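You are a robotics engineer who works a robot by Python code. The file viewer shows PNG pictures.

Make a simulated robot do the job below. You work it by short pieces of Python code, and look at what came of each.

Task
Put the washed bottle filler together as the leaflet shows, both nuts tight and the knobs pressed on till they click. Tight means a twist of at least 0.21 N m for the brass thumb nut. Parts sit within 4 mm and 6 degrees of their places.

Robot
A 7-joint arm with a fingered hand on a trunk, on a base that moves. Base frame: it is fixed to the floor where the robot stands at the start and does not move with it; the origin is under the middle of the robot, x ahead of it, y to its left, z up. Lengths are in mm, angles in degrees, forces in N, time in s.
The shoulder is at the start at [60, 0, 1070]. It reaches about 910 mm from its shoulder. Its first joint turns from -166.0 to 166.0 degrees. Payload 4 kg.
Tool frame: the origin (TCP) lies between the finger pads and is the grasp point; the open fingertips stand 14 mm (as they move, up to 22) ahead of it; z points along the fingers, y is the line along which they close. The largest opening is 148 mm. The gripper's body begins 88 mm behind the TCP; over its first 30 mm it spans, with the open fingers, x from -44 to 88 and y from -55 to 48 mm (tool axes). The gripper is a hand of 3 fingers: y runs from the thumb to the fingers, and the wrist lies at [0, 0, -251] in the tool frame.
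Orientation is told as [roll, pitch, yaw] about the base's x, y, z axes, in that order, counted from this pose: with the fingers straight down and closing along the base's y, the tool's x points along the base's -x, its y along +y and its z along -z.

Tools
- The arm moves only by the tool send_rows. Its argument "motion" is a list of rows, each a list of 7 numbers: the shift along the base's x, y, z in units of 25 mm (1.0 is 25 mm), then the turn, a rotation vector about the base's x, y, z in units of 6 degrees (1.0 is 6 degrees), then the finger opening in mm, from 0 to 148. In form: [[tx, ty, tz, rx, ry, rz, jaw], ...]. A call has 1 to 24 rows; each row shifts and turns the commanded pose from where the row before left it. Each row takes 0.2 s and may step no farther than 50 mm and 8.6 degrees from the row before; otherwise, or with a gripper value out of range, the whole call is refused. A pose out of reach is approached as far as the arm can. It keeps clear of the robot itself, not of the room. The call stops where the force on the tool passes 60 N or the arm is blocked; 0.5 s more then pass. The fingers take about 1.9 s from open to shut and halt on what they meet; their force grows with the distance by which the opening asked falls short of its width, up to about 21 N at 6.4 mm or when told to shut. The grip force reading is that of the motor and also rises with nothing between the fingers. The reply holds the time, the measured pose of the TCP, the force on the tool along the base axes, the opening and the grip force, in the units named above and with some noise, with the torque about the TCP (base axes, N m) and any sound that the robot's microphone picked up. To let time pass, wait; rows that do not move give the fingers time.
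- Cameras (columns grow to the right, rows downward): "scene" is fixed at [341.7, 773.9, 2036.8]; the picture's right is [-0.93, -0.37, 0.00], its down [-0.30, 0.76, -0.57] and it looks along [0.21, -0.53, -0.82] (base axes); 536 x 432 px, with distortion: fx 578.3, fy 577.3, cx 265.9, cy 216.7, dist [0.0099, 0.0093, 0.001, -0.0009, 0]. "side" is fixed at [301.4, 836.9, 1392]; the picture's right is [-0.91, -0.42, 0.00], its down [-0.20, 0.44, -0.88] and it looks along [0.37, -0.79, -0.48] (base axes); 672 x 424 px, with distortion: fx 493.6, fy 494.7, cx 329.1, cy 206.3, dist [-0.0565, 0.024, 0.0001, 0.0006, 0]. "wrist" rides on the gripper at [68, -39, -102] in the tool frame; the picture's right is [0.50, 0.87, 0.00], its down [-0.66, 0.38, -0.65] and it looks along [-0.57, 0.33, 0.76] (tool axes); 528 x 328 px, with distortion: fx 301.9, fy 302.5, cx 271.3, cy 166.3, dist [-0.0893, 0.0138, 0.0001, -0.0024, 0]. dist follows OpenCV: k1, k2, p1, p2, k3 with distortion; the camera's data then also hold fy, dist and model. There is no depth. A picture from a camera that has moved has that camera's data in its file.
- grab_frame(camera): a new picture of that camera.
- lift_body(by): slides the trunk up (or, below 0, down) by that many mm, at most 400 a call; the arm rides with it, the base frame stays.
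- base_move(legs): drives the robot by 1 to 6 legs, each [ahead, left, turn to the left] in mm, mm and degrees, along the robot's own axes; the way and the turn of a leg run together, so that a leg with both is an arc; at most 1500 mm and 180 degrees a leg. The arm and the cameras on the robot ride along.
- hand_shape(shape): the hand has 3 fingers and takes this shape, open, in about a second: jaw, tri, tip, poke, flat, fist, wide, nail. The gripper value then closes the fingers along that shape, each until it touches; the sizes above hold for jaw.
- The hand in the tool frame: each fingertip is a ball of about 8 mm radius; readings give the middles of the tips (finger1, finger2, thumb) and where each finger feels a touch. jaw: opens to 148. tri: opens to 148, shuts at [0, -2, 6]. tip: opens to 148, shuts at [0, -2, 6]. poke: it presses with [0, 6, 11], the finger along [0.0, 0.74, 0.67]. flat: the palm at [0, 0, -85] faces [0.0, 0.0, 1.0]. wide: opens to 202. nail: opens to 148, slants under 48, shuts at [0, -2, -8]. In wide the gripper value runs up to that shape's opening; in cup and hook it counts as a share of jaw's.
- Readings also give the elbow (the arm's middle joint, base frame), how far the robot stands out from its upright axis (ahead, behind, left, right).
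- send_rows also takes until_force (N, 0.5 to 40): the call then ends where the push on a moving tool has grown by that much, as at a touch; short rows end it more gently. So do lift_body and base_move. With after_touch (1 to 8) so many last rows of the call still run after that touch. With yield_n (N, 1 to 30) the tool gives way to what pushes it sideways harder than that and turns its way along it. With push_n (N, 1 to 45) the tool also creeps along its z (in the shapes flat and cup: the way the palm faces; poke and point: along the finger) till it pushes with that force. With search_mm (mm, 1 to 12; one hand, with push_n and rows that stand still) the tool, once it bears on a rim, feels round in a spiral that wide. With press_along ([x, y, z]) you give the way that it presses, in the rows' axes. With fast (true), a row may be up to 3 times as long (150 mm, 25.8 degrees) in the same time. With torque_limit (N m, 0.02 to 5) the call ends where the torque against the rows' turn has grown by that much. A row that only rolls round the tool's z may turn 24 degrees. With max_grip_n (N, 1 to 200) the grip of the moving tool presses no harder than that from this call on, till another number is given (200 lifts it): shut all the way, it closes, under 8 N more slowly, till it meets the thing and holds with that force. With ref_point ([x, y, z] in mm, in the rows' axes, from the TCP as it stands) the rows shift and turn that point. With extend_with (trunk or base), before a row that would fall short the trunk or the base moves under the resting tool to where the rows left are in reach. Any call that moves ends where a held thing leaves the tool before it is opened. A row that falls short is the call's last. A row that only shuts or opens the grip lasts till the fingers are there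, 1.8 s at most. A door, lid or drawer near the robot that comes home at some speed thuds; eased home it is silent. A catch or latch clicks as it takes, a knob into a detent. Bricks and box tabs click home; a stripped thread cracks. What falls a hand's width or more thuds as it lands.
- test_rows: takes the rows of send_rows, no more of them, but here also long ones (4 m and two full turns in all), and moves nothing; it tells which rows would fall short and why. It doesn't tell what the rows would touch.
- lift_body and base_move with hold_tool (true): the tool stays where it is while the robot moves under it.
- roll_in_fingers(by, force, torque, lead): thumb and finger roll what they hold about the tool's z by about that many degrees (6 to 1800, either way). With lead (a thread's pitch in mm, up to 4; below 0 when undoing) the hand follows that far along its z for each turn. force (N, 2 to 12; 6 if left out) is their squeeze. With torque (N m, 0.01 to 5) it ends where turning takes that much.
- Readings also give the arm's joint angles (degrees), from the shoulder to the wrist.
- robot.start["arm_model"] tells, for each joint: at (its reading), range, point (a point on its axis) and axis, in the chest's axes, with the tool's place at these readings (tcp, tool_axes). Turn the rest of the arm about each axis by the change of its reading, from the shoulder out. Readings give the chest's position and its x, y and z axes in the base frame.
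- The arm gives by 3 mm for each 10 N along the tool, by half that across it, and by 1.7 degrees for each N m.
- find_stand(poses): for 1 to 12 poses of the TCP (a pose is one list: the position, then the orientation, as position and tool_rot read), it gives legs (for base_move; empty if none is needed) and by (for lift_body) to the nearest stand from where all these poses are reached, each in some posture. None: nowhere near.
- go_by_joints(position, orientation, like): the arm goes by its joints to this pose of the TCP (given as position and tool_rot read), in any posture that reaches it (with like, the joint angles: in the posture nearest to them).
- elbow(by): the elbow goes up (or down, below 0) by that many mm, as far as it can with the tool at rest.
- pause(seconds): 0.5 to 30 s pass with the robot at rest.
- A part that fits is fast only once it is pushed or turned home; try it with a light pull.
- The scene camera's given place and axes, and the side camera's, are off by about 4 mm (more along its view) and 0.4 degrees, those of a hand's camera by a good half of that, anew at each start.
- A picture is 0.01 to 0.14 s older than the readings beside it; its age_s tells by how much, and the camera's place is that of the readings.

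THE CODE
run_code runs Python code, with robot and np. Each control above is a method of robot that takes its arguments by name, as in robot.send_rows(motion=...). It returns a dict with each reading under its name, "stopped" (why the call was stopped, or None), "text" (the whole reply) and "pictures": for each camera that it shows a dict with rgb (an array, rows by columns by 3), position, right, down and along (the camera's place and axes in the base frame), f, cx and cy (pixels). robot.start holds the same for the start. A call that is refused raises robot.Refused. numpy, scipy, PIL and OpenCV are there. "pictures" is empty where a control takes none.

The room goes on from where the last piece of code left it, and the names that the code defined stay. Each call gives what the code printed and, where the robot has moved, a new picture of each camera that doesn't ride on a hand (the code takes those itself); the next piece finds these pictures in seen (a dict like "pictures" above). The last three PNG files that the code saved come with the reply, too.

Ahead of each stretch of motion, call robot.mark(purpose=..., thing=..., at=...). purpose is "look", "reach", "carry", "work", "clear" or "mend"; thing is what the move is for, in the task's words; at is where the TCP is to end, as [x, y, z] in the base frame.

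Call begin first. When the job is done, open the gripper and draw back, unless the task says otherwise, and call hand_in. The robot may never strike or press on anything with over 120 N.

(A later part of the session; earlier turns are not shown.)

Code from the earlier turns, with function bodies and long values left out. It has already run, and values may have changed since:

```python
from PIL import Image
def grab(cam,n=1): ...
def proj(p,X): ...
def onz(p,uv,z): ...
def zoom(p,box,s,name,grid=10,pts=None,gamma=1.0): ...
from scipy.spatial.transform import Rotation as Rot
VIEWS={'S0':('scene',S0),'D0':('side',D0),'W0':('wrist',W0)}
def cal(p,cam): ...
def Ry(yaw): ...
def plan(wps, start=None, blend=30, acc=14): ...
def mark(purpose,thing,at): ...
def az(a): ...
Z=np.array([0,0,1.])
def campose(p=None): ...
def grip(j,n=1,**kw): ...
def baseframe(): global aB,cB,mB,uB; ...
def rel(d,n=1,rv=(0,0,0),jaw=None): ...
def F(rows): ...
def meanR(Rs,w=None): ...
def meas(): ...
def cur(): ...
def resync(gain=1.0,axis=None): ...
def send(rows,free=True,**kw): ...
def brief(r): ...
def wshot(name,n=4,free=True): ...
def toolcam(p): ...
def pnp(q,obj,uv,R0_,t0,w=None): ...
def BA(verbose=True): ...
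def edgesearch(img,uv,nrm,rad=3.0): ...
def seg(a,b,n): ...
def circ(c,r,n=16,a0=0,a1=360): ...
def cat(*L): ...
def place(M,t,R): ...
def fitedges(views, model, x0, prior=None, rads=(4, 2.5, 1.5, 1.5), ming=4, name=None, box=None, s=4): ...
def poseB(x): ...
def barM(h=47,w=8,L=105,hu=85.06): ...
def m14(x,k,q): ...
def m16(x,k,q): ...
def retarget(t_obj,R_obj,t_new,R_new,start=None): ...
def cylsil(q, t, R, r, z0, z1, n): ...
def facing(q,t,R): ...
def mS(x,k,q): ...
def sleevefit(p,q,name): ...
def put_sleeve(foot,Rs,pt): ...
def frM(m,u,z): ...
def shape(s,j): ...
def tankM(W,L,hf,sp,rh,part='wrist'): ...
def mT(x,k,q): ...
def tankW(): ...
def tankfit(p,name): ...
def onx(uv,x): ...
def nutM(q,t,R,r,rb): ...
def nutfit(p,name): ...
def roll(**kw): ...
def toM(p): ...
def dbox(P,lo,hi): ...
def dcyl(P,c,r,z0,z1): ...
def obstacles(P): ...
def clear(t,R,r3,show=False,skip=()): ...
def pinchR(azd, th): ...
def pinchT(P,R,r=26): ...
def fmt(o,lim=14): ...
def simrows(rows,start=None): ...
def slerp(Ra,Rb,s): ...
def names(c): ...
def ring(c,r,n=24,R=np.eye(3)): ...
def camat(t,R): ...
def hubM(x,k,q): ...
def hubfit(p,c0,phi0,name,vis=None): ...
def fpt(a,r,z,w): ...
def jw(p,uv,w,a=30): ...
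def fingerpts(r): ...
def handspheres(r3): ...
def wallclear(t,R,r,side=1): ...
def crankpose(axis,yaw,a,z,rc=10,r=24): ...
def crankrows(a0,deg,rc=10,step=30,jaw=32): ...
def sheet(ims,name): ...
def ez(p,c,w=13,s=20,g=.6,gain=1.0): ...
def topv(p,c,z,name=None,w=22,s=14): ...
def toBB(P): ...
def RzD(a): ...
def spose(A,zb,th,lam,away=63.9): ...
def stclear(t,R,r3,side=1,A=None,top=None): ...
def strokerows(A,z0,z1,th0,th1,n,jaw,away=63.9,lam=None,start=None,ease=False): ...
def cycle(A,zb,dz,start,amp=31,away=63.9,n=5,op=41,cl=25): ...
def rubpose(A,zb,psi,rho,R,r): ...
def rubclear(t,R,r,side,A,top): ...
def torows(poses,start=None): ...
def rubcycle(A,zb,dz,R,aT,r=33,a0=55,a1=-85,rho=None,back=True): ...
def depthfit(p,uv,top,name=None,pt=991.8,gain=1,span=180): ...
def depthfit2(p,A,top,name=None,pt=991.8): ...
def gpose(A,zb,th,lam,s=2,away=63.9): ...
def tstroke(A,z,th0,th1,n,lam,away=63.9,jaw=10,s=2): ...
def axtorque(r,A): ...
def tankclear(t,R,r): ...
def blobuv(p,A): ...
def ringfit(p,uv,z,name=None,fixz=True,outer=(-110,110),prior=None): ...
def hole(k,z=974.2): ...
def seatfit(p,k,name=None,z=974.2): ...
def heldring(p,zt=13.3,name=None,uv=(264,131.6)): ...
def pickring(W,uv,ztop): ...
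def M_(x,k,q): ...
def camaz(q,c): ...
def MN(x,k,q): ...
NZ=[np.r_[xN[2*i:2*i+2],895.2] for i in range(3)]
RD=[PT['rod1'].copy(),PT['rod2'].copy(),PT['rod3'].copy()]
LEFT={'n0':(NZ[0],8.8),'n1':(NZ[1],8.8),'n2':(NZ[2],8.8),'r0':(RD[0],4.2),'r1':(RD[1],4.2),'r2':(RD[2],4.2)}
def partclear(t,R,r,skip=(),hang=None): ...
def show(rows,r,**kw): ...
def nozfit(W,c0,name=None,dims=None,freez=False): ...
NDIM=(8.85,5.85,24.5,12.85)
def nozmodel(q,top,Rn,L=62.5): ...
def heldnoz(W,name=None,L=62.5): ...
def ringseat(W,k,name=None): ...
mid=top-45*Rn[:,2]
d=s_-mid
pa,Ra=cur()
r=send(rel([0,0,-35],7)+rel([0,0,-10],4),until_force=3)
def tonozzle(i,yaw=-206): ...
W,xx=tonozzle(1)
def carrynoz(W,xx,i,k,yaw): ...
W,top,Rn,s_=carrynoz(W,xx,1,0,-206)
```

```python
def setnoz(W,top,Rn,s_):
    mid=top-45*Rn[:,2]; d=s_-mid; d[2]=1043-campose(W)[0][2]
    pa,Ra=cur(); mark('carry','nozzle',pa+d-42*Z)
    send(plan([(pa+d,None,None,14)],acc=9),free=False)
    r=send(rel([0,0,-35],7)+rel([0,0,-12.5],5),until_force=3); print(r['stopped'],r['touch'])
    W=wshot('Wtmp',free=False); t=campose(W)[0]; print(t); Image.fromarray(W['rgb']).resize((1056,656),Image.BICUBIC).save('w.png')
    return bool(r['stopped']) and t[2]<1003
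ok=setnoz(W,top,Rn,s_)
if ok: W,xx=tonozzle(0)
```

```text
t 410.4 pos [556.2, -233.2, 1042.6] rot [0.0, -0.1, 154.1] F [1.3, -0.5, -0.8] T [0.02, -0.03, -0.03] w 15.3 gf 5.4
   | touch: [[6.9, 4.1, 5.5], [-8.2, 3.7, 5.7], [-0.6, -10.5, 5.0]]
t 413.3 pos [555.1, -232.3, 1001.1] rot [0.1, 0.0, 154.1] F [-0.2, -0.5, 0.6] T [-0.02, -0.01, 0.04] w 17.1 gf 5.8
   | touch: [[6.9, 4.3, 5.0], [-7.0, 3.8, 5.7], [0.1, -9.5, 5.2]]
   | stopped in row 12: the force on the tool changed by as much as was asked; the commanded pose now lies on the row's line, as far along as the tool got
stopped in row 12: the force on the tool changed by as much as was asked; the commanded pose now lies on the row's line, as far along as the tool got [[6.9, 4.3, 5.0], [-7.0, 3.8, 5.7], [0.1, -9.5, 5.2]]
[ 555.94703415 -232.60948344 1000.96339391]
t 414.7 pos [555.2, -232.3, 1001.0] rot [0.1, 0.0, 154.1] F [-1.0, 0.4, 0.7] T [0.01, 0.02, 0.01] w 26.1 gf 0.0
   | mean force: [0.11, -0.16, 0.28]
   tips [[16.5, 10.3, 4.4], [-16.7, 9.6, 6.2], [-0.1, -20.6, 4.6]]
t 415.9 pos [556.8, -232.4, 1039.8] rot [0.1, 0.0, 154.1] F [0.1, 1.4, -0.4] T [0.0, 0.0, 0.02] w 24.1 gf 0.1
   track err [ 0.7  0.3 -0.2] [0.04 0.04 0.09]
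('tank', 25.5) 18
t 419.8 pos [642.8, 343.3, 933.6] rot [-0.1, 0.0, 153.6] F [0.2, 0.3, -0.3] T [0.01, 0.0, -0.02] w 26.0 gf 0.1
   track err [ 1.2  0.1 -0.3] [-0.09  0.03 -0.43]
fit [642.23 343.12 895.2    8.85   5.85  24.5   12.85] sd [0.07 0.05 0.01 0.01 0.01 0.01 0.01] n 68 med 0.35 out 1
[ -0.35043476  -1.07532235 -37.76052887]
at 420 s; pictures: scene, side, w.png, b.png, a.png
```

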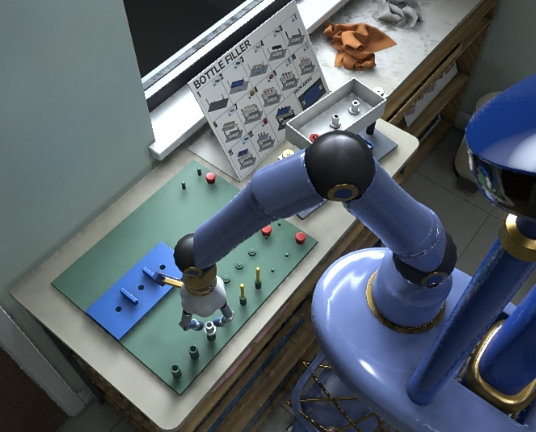

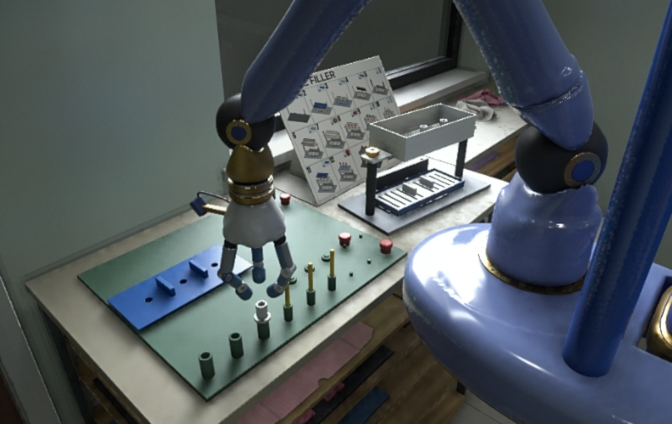

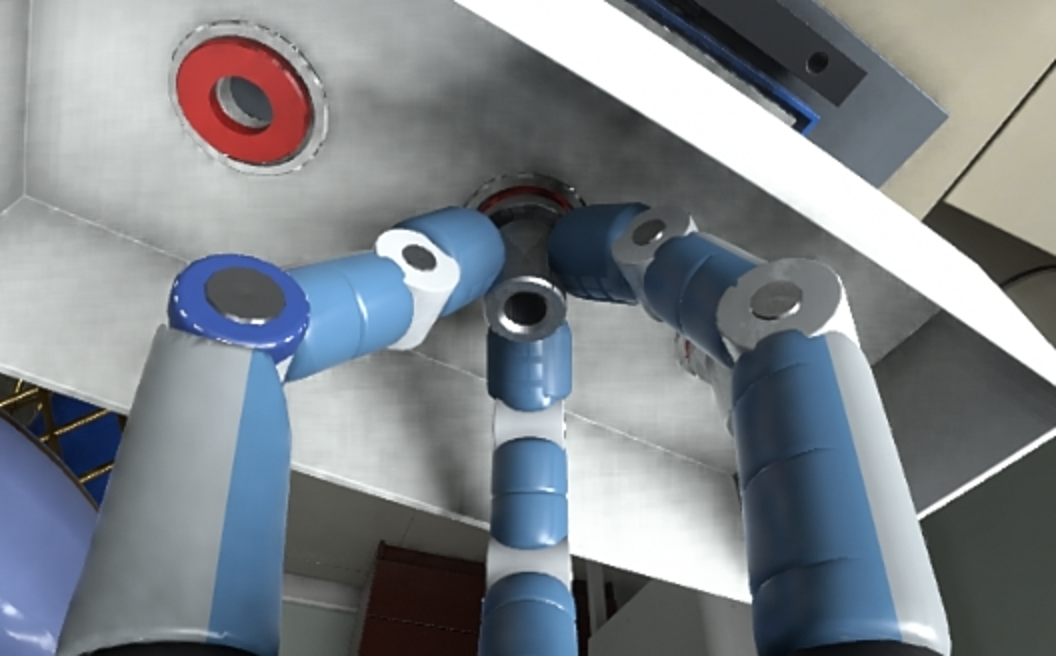

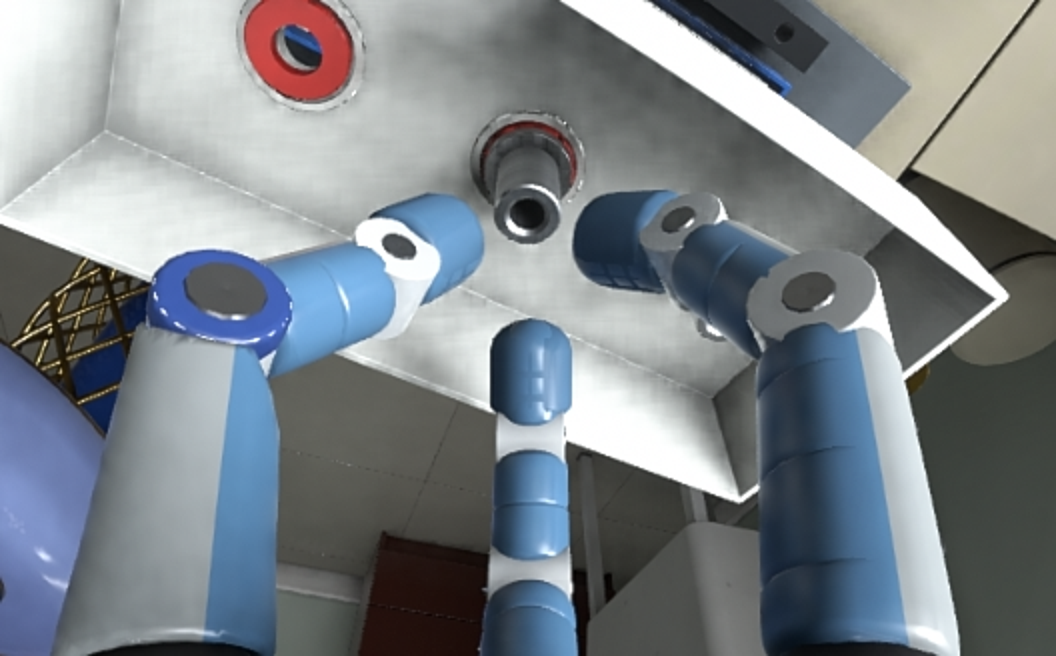

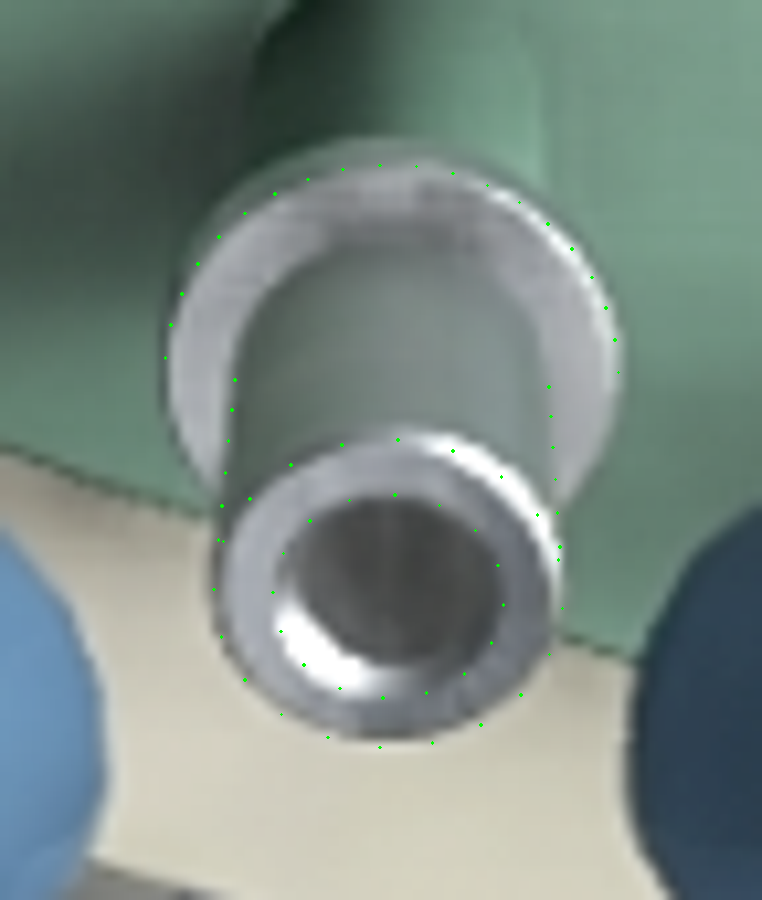

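```python
print(partclear(NZ[0]-[0,0,4.5],Ry(-206),21,skip=('n0',)))
W,top,Rn,s_=carrynoz(W,xx,0,1,-146)
```

```text
('r2', 28.8)
t 421.0 pos [642.3, 343.6, 890.5] rot [-0.1, 0.0, 153.6] F [-0.5, 0.0, -0.5] T [0.0, -0.04, -0.02] w 26.0 gf 0.1
t 422.4 pos [641.9, 343.8, 890.6] rot [-0.2, 0.0, 153.6] F [0.6, 0.5, 0.5] T [0.02, -0.03, -0.04] w 12.7 gf 5.5
   | mean force: [0.34, 0.55, 0.35]
   | touch: [[9.0, 5.6, 5.3], [-6.8, 4.0, 5.2], [-0.6, -8.1, 6.6]]
   tips [[14.2, 8.6, 5.0], [-13.2, 6.9, 6.4], [-0.4, -13.0, 7.0]]
[[9.0, 5.6, 5.3], [-6.8, 4.0, 5.2], [-0.6, -8.1, 6.6]] 12.7 [0.6, 0.5, 0.5]
Traceback (most recent call last):
  File "code182", line 2, in <module>
    W,top,Rn,s_=carrynoz(W,xx,0,1,-146)
                ~~~~~~~~^^^^^^^^^^^^^^^
  File "code180", line 6, in carrynoz
    assert 14<r['grip_width']<18.5 and all(t is not None for t in r['touch'])
           ^^^^^^^^^^^^^^^^^^^^^^^^^^^^^^^^^^^^^^^^^^^^^^^^^^^^^^^^^^^^^^^^^^
AssertionError
at 422 s; pictures: scene, side
```

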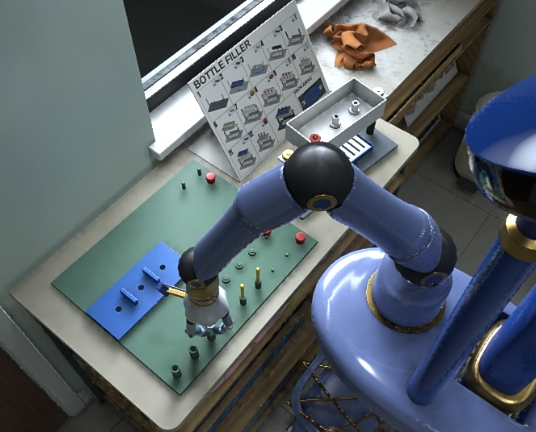

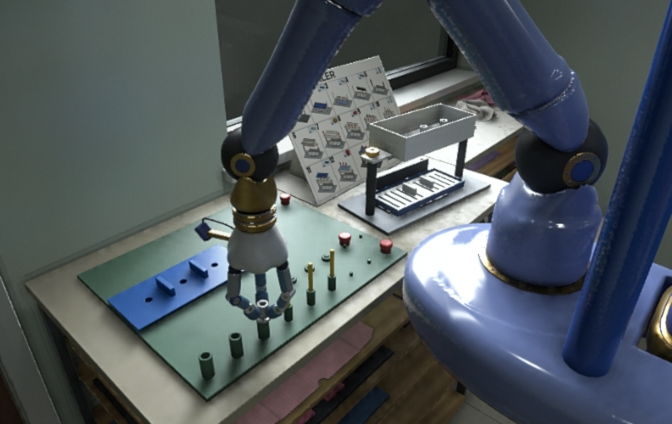

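```python
i,k,yaw=0,1,-146
del LEFT['n0']
pa,Ra=cur(); mark('carry','nozzle',hole(k,1001))
rows=plan([(pa+62*Z,None,None,20),(pa+[6,-10,108],None,None,38),(np.array([636,150,1078.]),(yaw-206)/2,None,47),(np.array([602,-70,1105.]),yaw,None,47),(hole(k,1105)+15*uB,yaw,None,40),(hole(k,1072),yaw,None,22)],acc=11)
cl=[partclear(p,R,15,hang=(60,6)) for p,R,j in simrows(rows)][:-3]; print(min(cl,key=lambda c:c[1]),len(rows)); assert min(c[1] for c in cl)>12
r=send(rows); print(r['touch'],r['grip_width'])
W=wshot('Wnc%d'%i); top,Rn=heldnoz(W,'b.png',L=63.5); s_=ringseat(W,k,'a.png'); print(s_,s_-(top-63.5*Rn[:,2]),campose(W)[0])
Image.fromarray(W['rgb']).resize((1056,656),Image.BICUBIC).save('w.png')
```

```text
('tank', 22.0) 19
t 426.7 pos [583.9, -169.2, 1070.9] rot [-0.4, 0.2, -146.2] F [0.3, -1.1, -1.4] T [-0.01, 0.0, -0.03] w 12.7 gf 5.8
   | touch: [[8.9, 5.7, 4.9], [-6.7, 5.1, 6.0], [0.2, -6.6, 6.3]]
   track err [-2.8 -0.3 -1.1] [-0.35  0.22 -0.26]
[[8.9, 5.7, 4.9], [-6.7, 5.1, 6.0], [0.2, -6.6, 6.3]] 12.7
fit [ 585.98 -171.   1075.61    1.     -1.17] sd [0.13 0.25 0.35 0.18 0.14] n 64 med 0.26 out 4
top [ 1.2 -1.5  4.5] tip [  2.5  -0.4 -59. ]
fit [ 587.24 -169.42] sd [0.08 0.1 ] n 36 med 0.26 out 2
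[ 587.23879713 -169.42482274  978.2       ] [ -0.04163488   0.46694382 -33.93493435] [ 584.8090014  -169.48667447 1071.16023429]
at 427 s; pictures: scene, side, b.png, a.png, w.png
```

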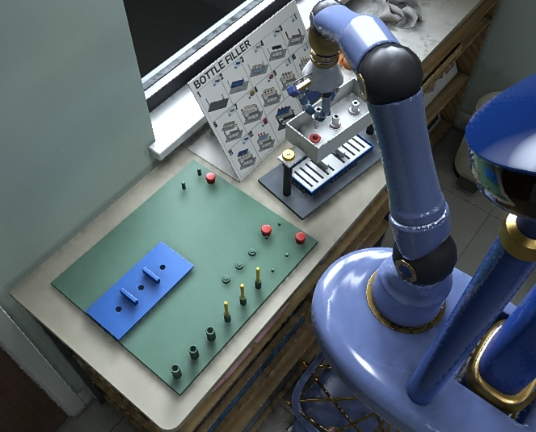

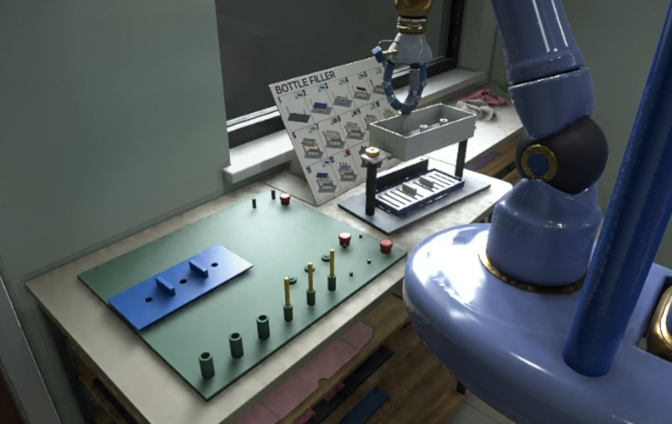

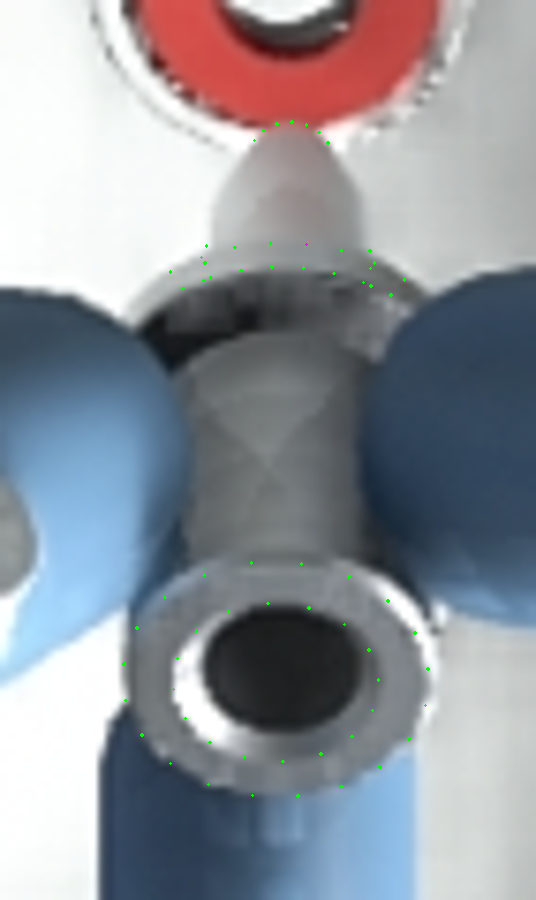

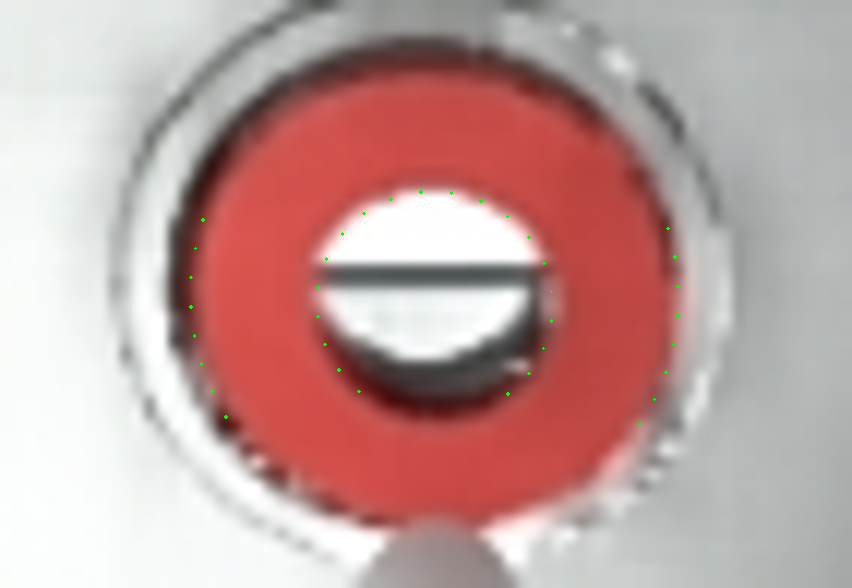

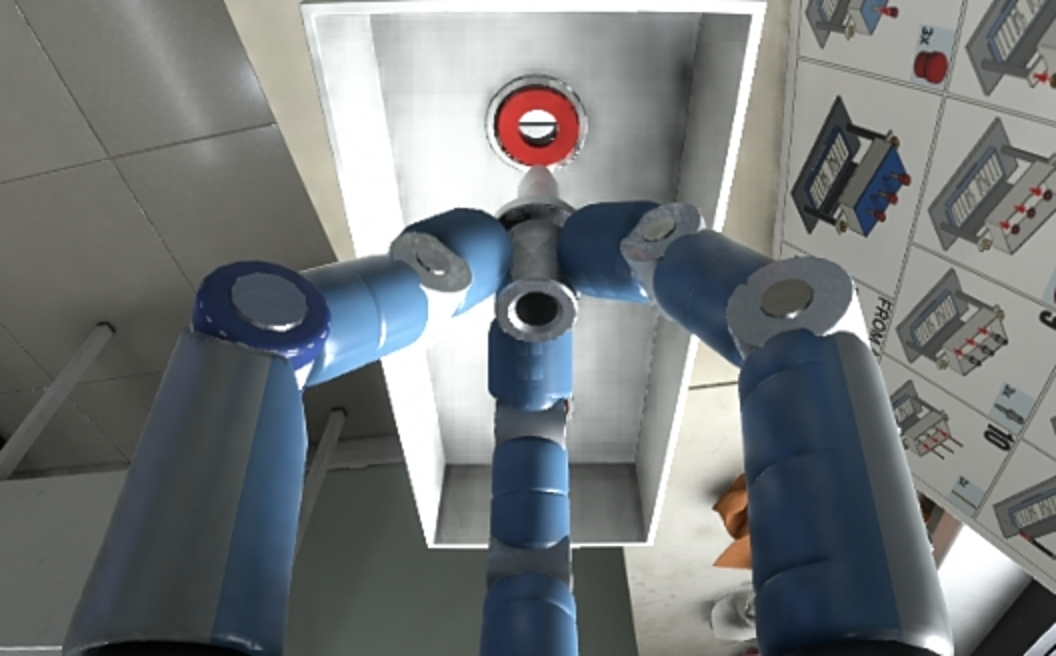

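```python
ok=setnoz(W,top,Rn,s_+[-.4,.5,0])
if ok:
    pa,Ra=cur(); mark('clear','nozzle',np.r_[pa[:2],1040]); grip(24,2)
    send(plan([(np.r_[pa[:2],1040],None,None,20)],acc=10))
    W=wshot('Wn9'); Image.fromarray(W['rgb']).resize((1056,656),Image.BICUBIC).save('b.png')
    xx=nozfit(W,hole(1,1005.5),'a.png',dims=NDIM,freez=True); print(xx,hole(1))
```

```text
t 427.7 pos [586.7, -167.8, 1041.9] rot [-0.3, 0.2, -146.2] F [0.3, -0.2, -1.0] T [-0.02, 0.01, 0.02] w 12.7 gf 5.6
   | touch: [[8.9, 5.0, 5.1], [-7.5, 5.3, 6.2], [0.2, -6.5, 5.9]]
t 430.6 pos [585.3, -166.1, 1000.4] rot [-0.3, 0.2, -146.2] F [-0.8, 0.0, -0.4] T [-0.04, 0.03, -0.02] w 12.3 gf 5.7
   | touch: [[8.3, 4.6, 4.8], [-7.0, 4.5, 5.3], [0.3, -6.2, 5.9]]
   | stopped in row 12: the force on the tool changed by as much as was asked; the commanded pose now lies on the row's line, as far along as the tool got
stopped in row 12: the force on the tool changed by as much as was asked; the commanded pose now lies on the row's line, as far along as the tool got [[8.3, 4.6, 4.8], [-7.0, 4.5, 5.3], [0.3, -6.2, 5.9]]
[ 585.61833924 -166.99977668 1000.35299389]
t 431.9 pos [585.3, -166.1, 1000.8] rot [-0.3, 0.2, -146.2] F [-1.1, -0.4, 0.2] T [-0.01, 0.04, -0.02] w 22.0 gf 0.1
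   | mean force: [-0.09, 0.01, -0.17]
   tips [[17.0, 9.6, 6.6], [-16.7, 9.7, 6.4], [0.5, -20.3, 7.1]]
t 433.1 pos [586.7, -167.1, 1041.0] rot [-0.3, 0.2, -146.2] F [0.5, 0.1, 0.0] T [-0.02, 0.0, 0.02] w 24.2 gf 0.1
   track err [0.  0.4 1.7] [-0.14  0.09 -0.18]
fit [ 587.95 -168.1  1006.94    8.85    5.85   24.5    12.85] sd [0.16 0.27 0.6  0.01 0.01 0.01 0.01] n 68 med 0.38 out 2
[ 587.95490946 -168.10316235 1006.94249853    8.84737099    5.84886888   24.50068951   12.85221453] [ 586.93517467 -169.27731027  974.2       ]
at 433 s; pictures: scene, side, w.png, b.png, a.png
```

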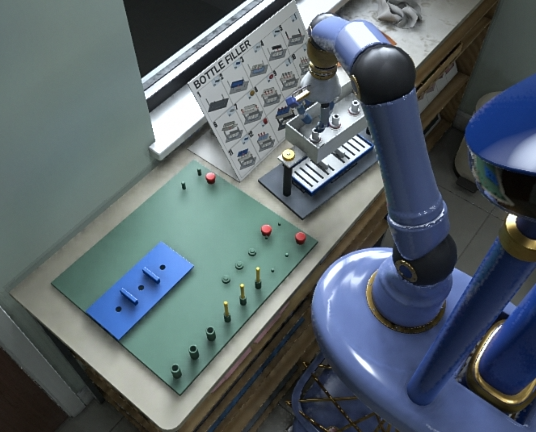

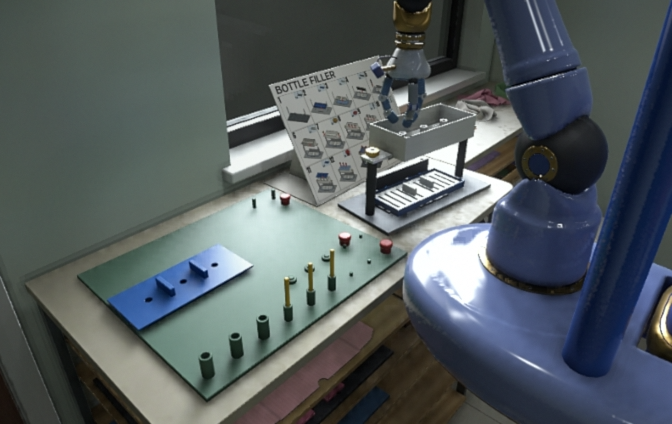

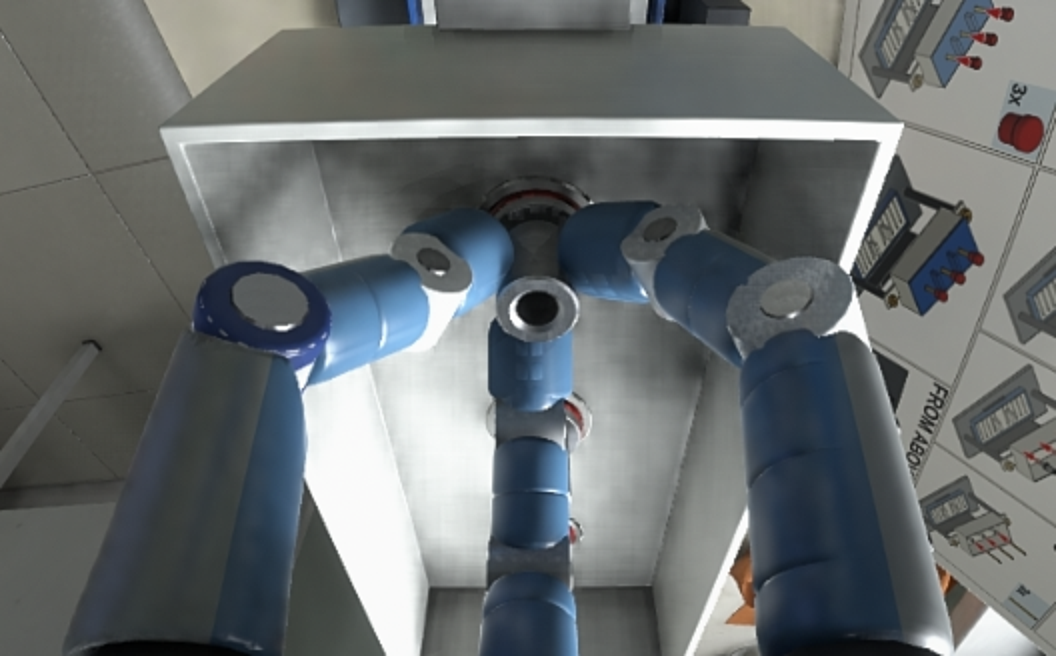

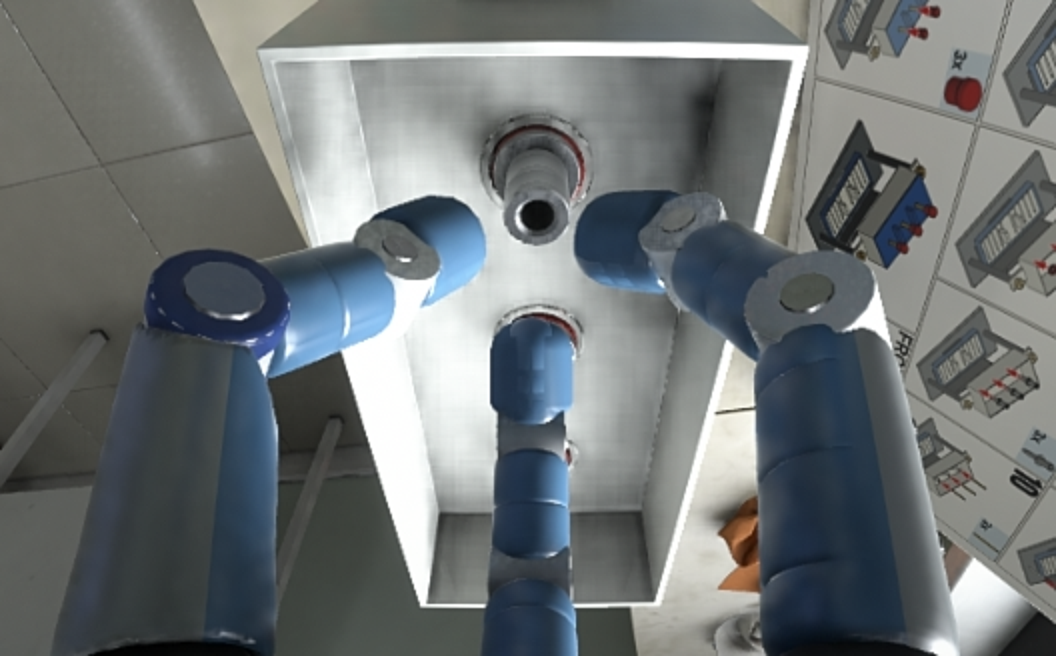

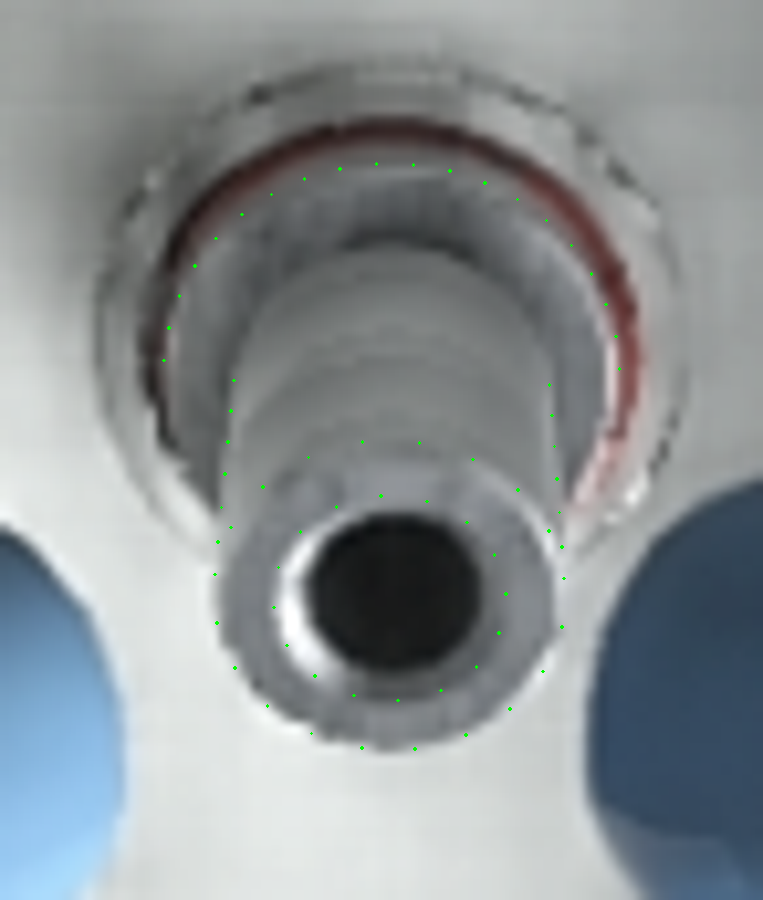

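```python
S=grab('side',8); C=grab('scene',8); Sq=cal(S,'side'); Cq=cal(C,'scene'); Sq['rgbf']=S['rgbf']; Cq['rgbf']=C['rgbf']
def tiltR(a,b): return Rot.from_rotvec(np.radians([a,b,0])).as_matrix()
def rodm(q,top,Rn,z0=-4,z1=-48,n=12,cap=True):
    c=Rn.T@(q['position']-top); a=np.degrees(np.arctan2(c[1],c[0]))
    L=[cylsil(q,top,Rn,4.0,z0,z1,n)]
    if cap: L.append(circ((0,0,-.5),3.5,7,a+120,a+240))
    return place(cat(*L),top,Rn)
for i in range(3):
    x=fitedges([Sq,Cq],lambda x,k,q: rodm(q,x[:3],tiltR(x[3],x[4])),[*RD[i],0,0],prior=[2,2,1,1.5,1.5],rads=(2,1.5,1.2),name='a.png' if i==0 else None)
pa,Ra=cur(); hov=RD[0]+[0,0,30]
rows=plan([(np.r_[pa[:2],1064],None,None,30),(np.array([594,-60,1062.]),None,20,47),(hov+[0,-50,55],-146,20,47),(hov+[0,0,22],-146,20,35),(hov,-146,20,22)],acc=12)
show(rows,18); print(partclear(RD[0]-[0,0,6],Ry(-146),18,skip=('r0',)))
```

```text
fit [595.56 184.9  906.69  -0.1   -0.31] sd [0.42 0.79 0.8  1.39 0.76] n 62 med 0.14 out 0
fit [611.54 237.1  907.26  -0.12  -0.15] sd [0.43 0.74 0.79 1.35 0.82] n 62 med 0.14 out 2
fit [628.32 287.99 905.78  -0.    -0.26] sd [0.45 0.68 0.81 1.31 0.85] n 62 med 0.14 out 0
[ 586. -168. 1052.] -146.0 24 ('tank', 13.5)
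[ 587. -153. 1064.] -146.0 23 ('tank', 25.2)
[ 589. -121. 1063.] -146.0 22 ('tank', 24.6)
[ 593.  -79. 1062.] -146.0 21 ('tank', 27.7)
[ 594.  -36. 1054.] -146.0 20 ('tank', 45.9)
[ 594.    6. 1041.] -146.0 20 ('post', 70.0)
[ 594.   47. 1028.] -146.0 20 ('post', 93.1)
[ 594.   89. 1014.] -146.0 20 ('r0', 115.2)
[ 594.  128. 1001.] -146.0 20 ('r0', 82.1)
[594. 157. 986.] -146.0 20 ('r0', 58.0)
[594. 181. 970.] -146.0 20 ('r0', 41.7)
[594. 188. 953.] -146.0 20 ('r0', 27.6)
[594. 188. 944.] -146.0 20 ('r0', 20.2)
13 every row is in reach
fingertips at the last pose, as now bent (base frame): [[614.0, 190.0, 938.0], [585.0, 171.0, 939.0], [583.0, 205.0, 938.0]]
('r1', 28.9)
at 433 s; pictures: scene, side, a.png
```

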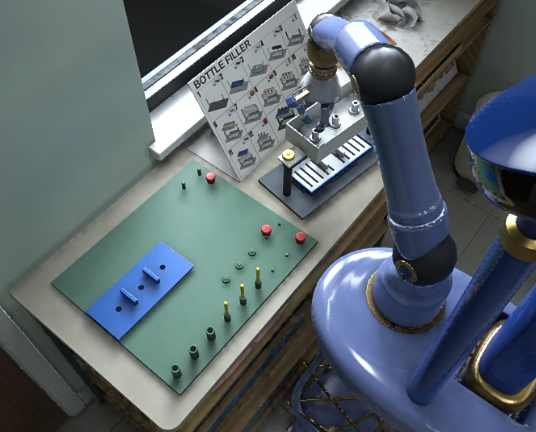

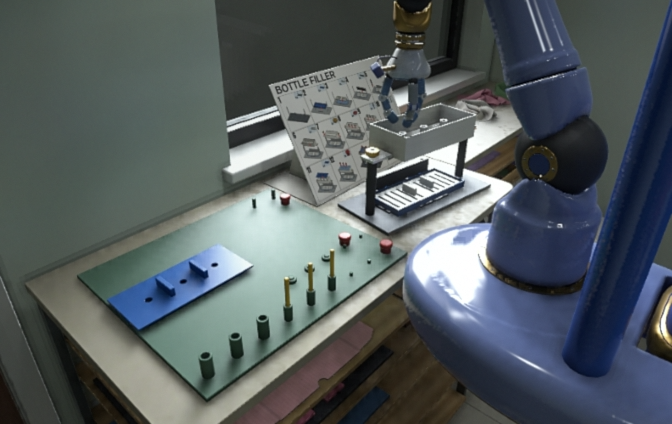

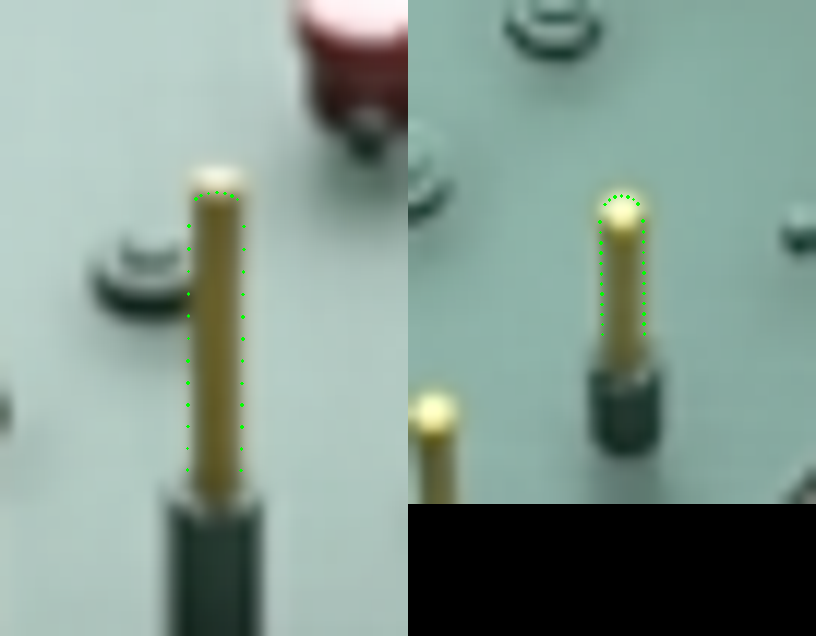

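```python
mark('reach','brass rod',RD[0]-[0,0,6]); r=send(rows)
W=wshot('Wr0'); Wq=cal(W,'wrist'); Wq['rgbf']=W['rgbf']; t=campose(W)[0]
pts=proj(Wq,[RD[0],RD[0]-[0,0,55]]); print(pts)
zoom(W,(240,45,290,125),10,'a.png',pts=pts,gamma=.8)
W0=VIEWS['Wnh0'][1]; Image.fromarray(W0['rgb']).resize((1056,656),Image.BICUBIC).save('b.png')
Image.fromarray(W['rgb']).resize((1056,656),Image.BICUBIC).save('w.png')
```

```text
t 436.1 pos [593.3, 189.3, 943.8] rot [0.2, -0.1, -145.9] F [-0.1, 1.0, -0.7] T [0.04, 0.01, 0.02] w 20.1 gf 0.0
   track err [-0.9 -0.2  0.8] [ 0.17 -0.07  0.12]
[[264.87588792 111.26608717]
 [265.55090034  68.22414458]]
at 436 s; pictures: scene, side, a.png, b.png, w.png
```

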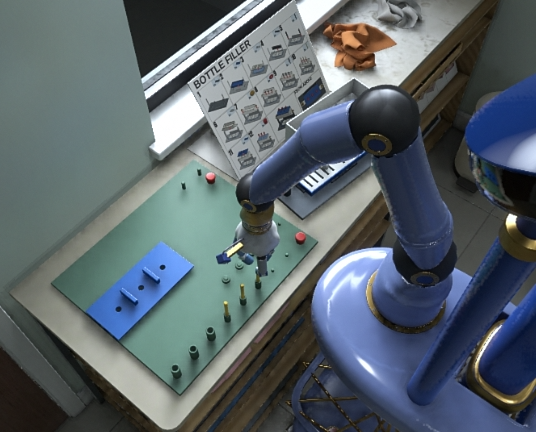

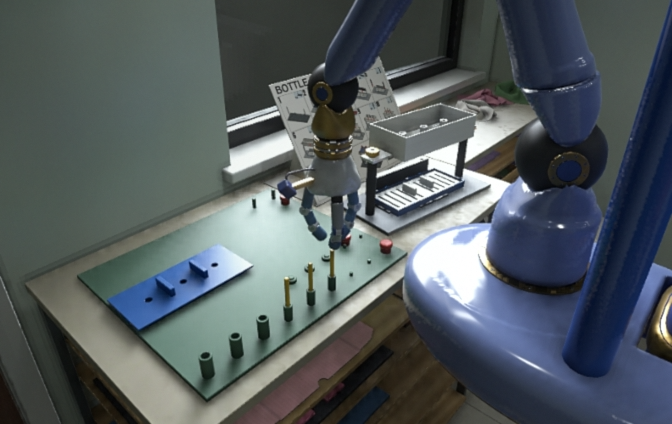

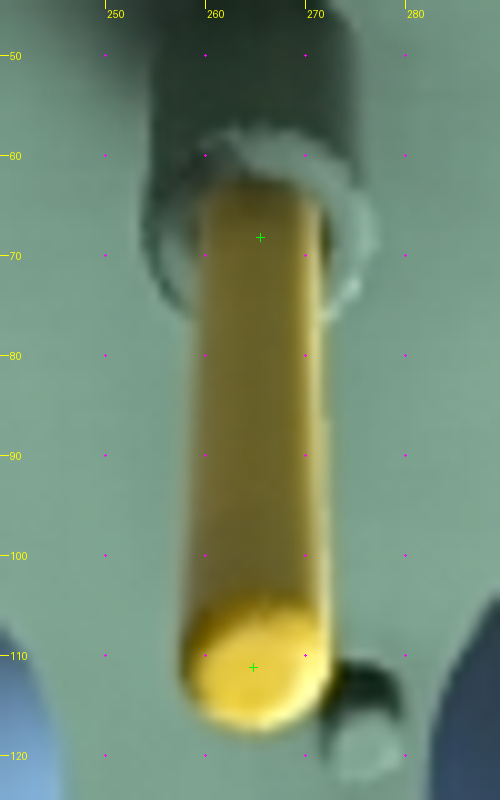

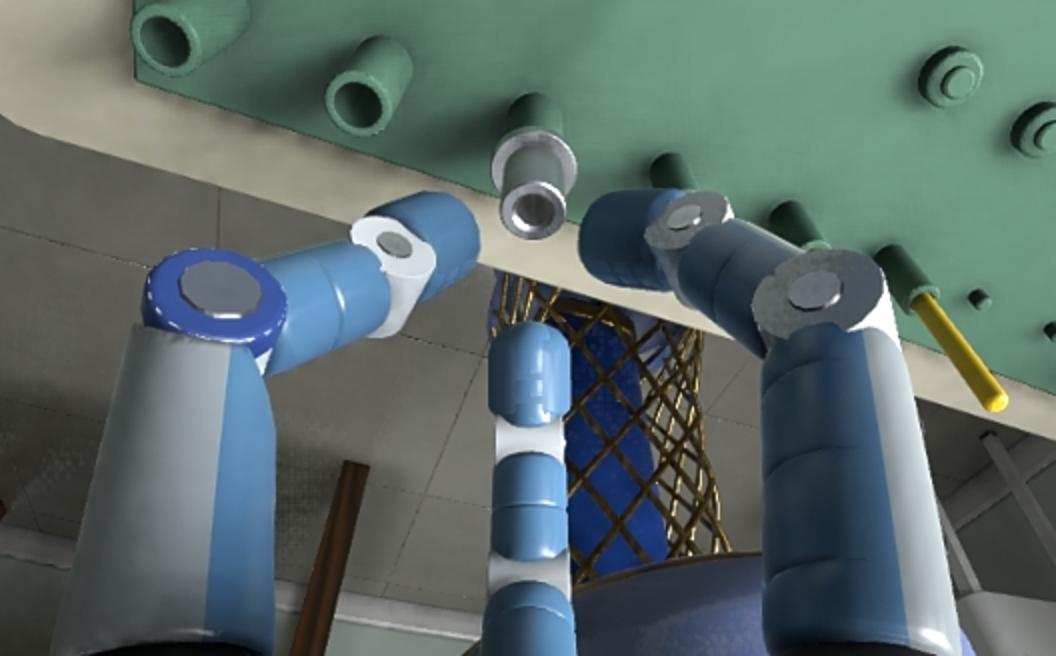

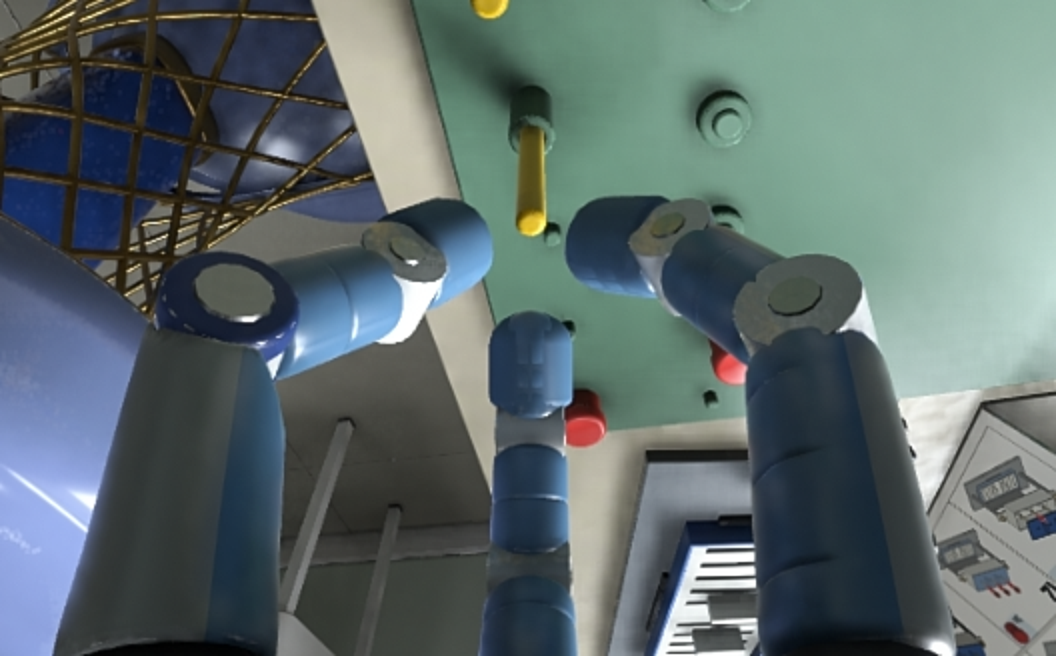

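```python
c_=onz(Wq,(265.2,111.8),913.8); print(c_-t)
d=np.r_[c_[:2],907.5]-t
pa,Ra=cur(); mark('reach','brass rod',pa+d)
send(plan([(pa+d,None,17,16)],acc=9),free=False)
r=grip(0,3,max_grip_n=6); print(r['touch'],r['grip_width'],r['ft_force'])
W=wshot('Wr1',free=False); zoom(W,(225,55,305,190),6,'b.png',gamma=.8)
if all(x is not None for x in r['touch']):
    pa,Ra=cur(); mark('carry','brass rod',hole(-1,1056))
    r=send(plan([(pa+52*Z,None,None,18)],acc=8)); print(r['touch'],r['grip_width'])
    W=wshot('Wr2'); S=grab('side',8); Sq=cal(S,'side'); Sq['rgbf']=S['rgbf']
    t,R=campose(W); uv=proj(Sq,t-35*Z)[0].round().astype(int)
    zoom(S,(uv[0]-30,uv[1]-35,uv[0]+30,uv[1]+45),11,'a.png',grid=5)
    zoom(W,(225,55,305,190),7,'w.png',gamma=.8)
```

```text
[  0.68944975  -0.15545363 -30.58401453]
t 437.3 pos [594.1, 188.1, 908.1] rot [0.2, -0.1, -145.8] F [-0.2, 0.3, 0.4] T [0.04, 0.02, 0.01] w 17.7 gf 0.1
t 438.7 pos [593.8, 188.0, 908.3] rot [0.2, 0.0, -145.9] F [0.1, 0.1, 0.7] T [0.0, -0.01, -0.01] w 3.8 gf 6.2
   | mean force: [-0.15, -0.28, 0.4]
   | touch: [[3.5, 1.5, 6.1], [-3.2, 1.9, 6.0], [-0.1, -3.4, 5.8]]
   tips [[9.1, 5.0, 6.5], [-8.5, 3.7, 6.0], [-0.5, -9.5, 5.7]]
[[3.5, 1.5, 6.1], [-3.2, 1.9, 6.0], [-0.1, -3.4, 5.8]] 3.8 [0.1, 0.1, 0.7]
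t 440.2 pos [593.6, 189.4, 962.8] rot [0.2, 0.0, -145.8] F [0.6, -0.1, -0.2] T [0.0, -0.01, 0.0] w 3.9 gf 5.7
   | touch: [[4.3, 2.2, 6.5], [-2.4, 2.4, 6.2], [-0.2, -4.1, 5.8]]
   track err [-0.4  0.5  2.7] [0.15 0.   0.15]
[[4.3, 2.2, 6.5], [-2.4, 2.4, 6.2], [-0.2, -4.1, 5.8]] 3.9
at 440 s; pictures: scene, side, b.png, a.png, w.png
```

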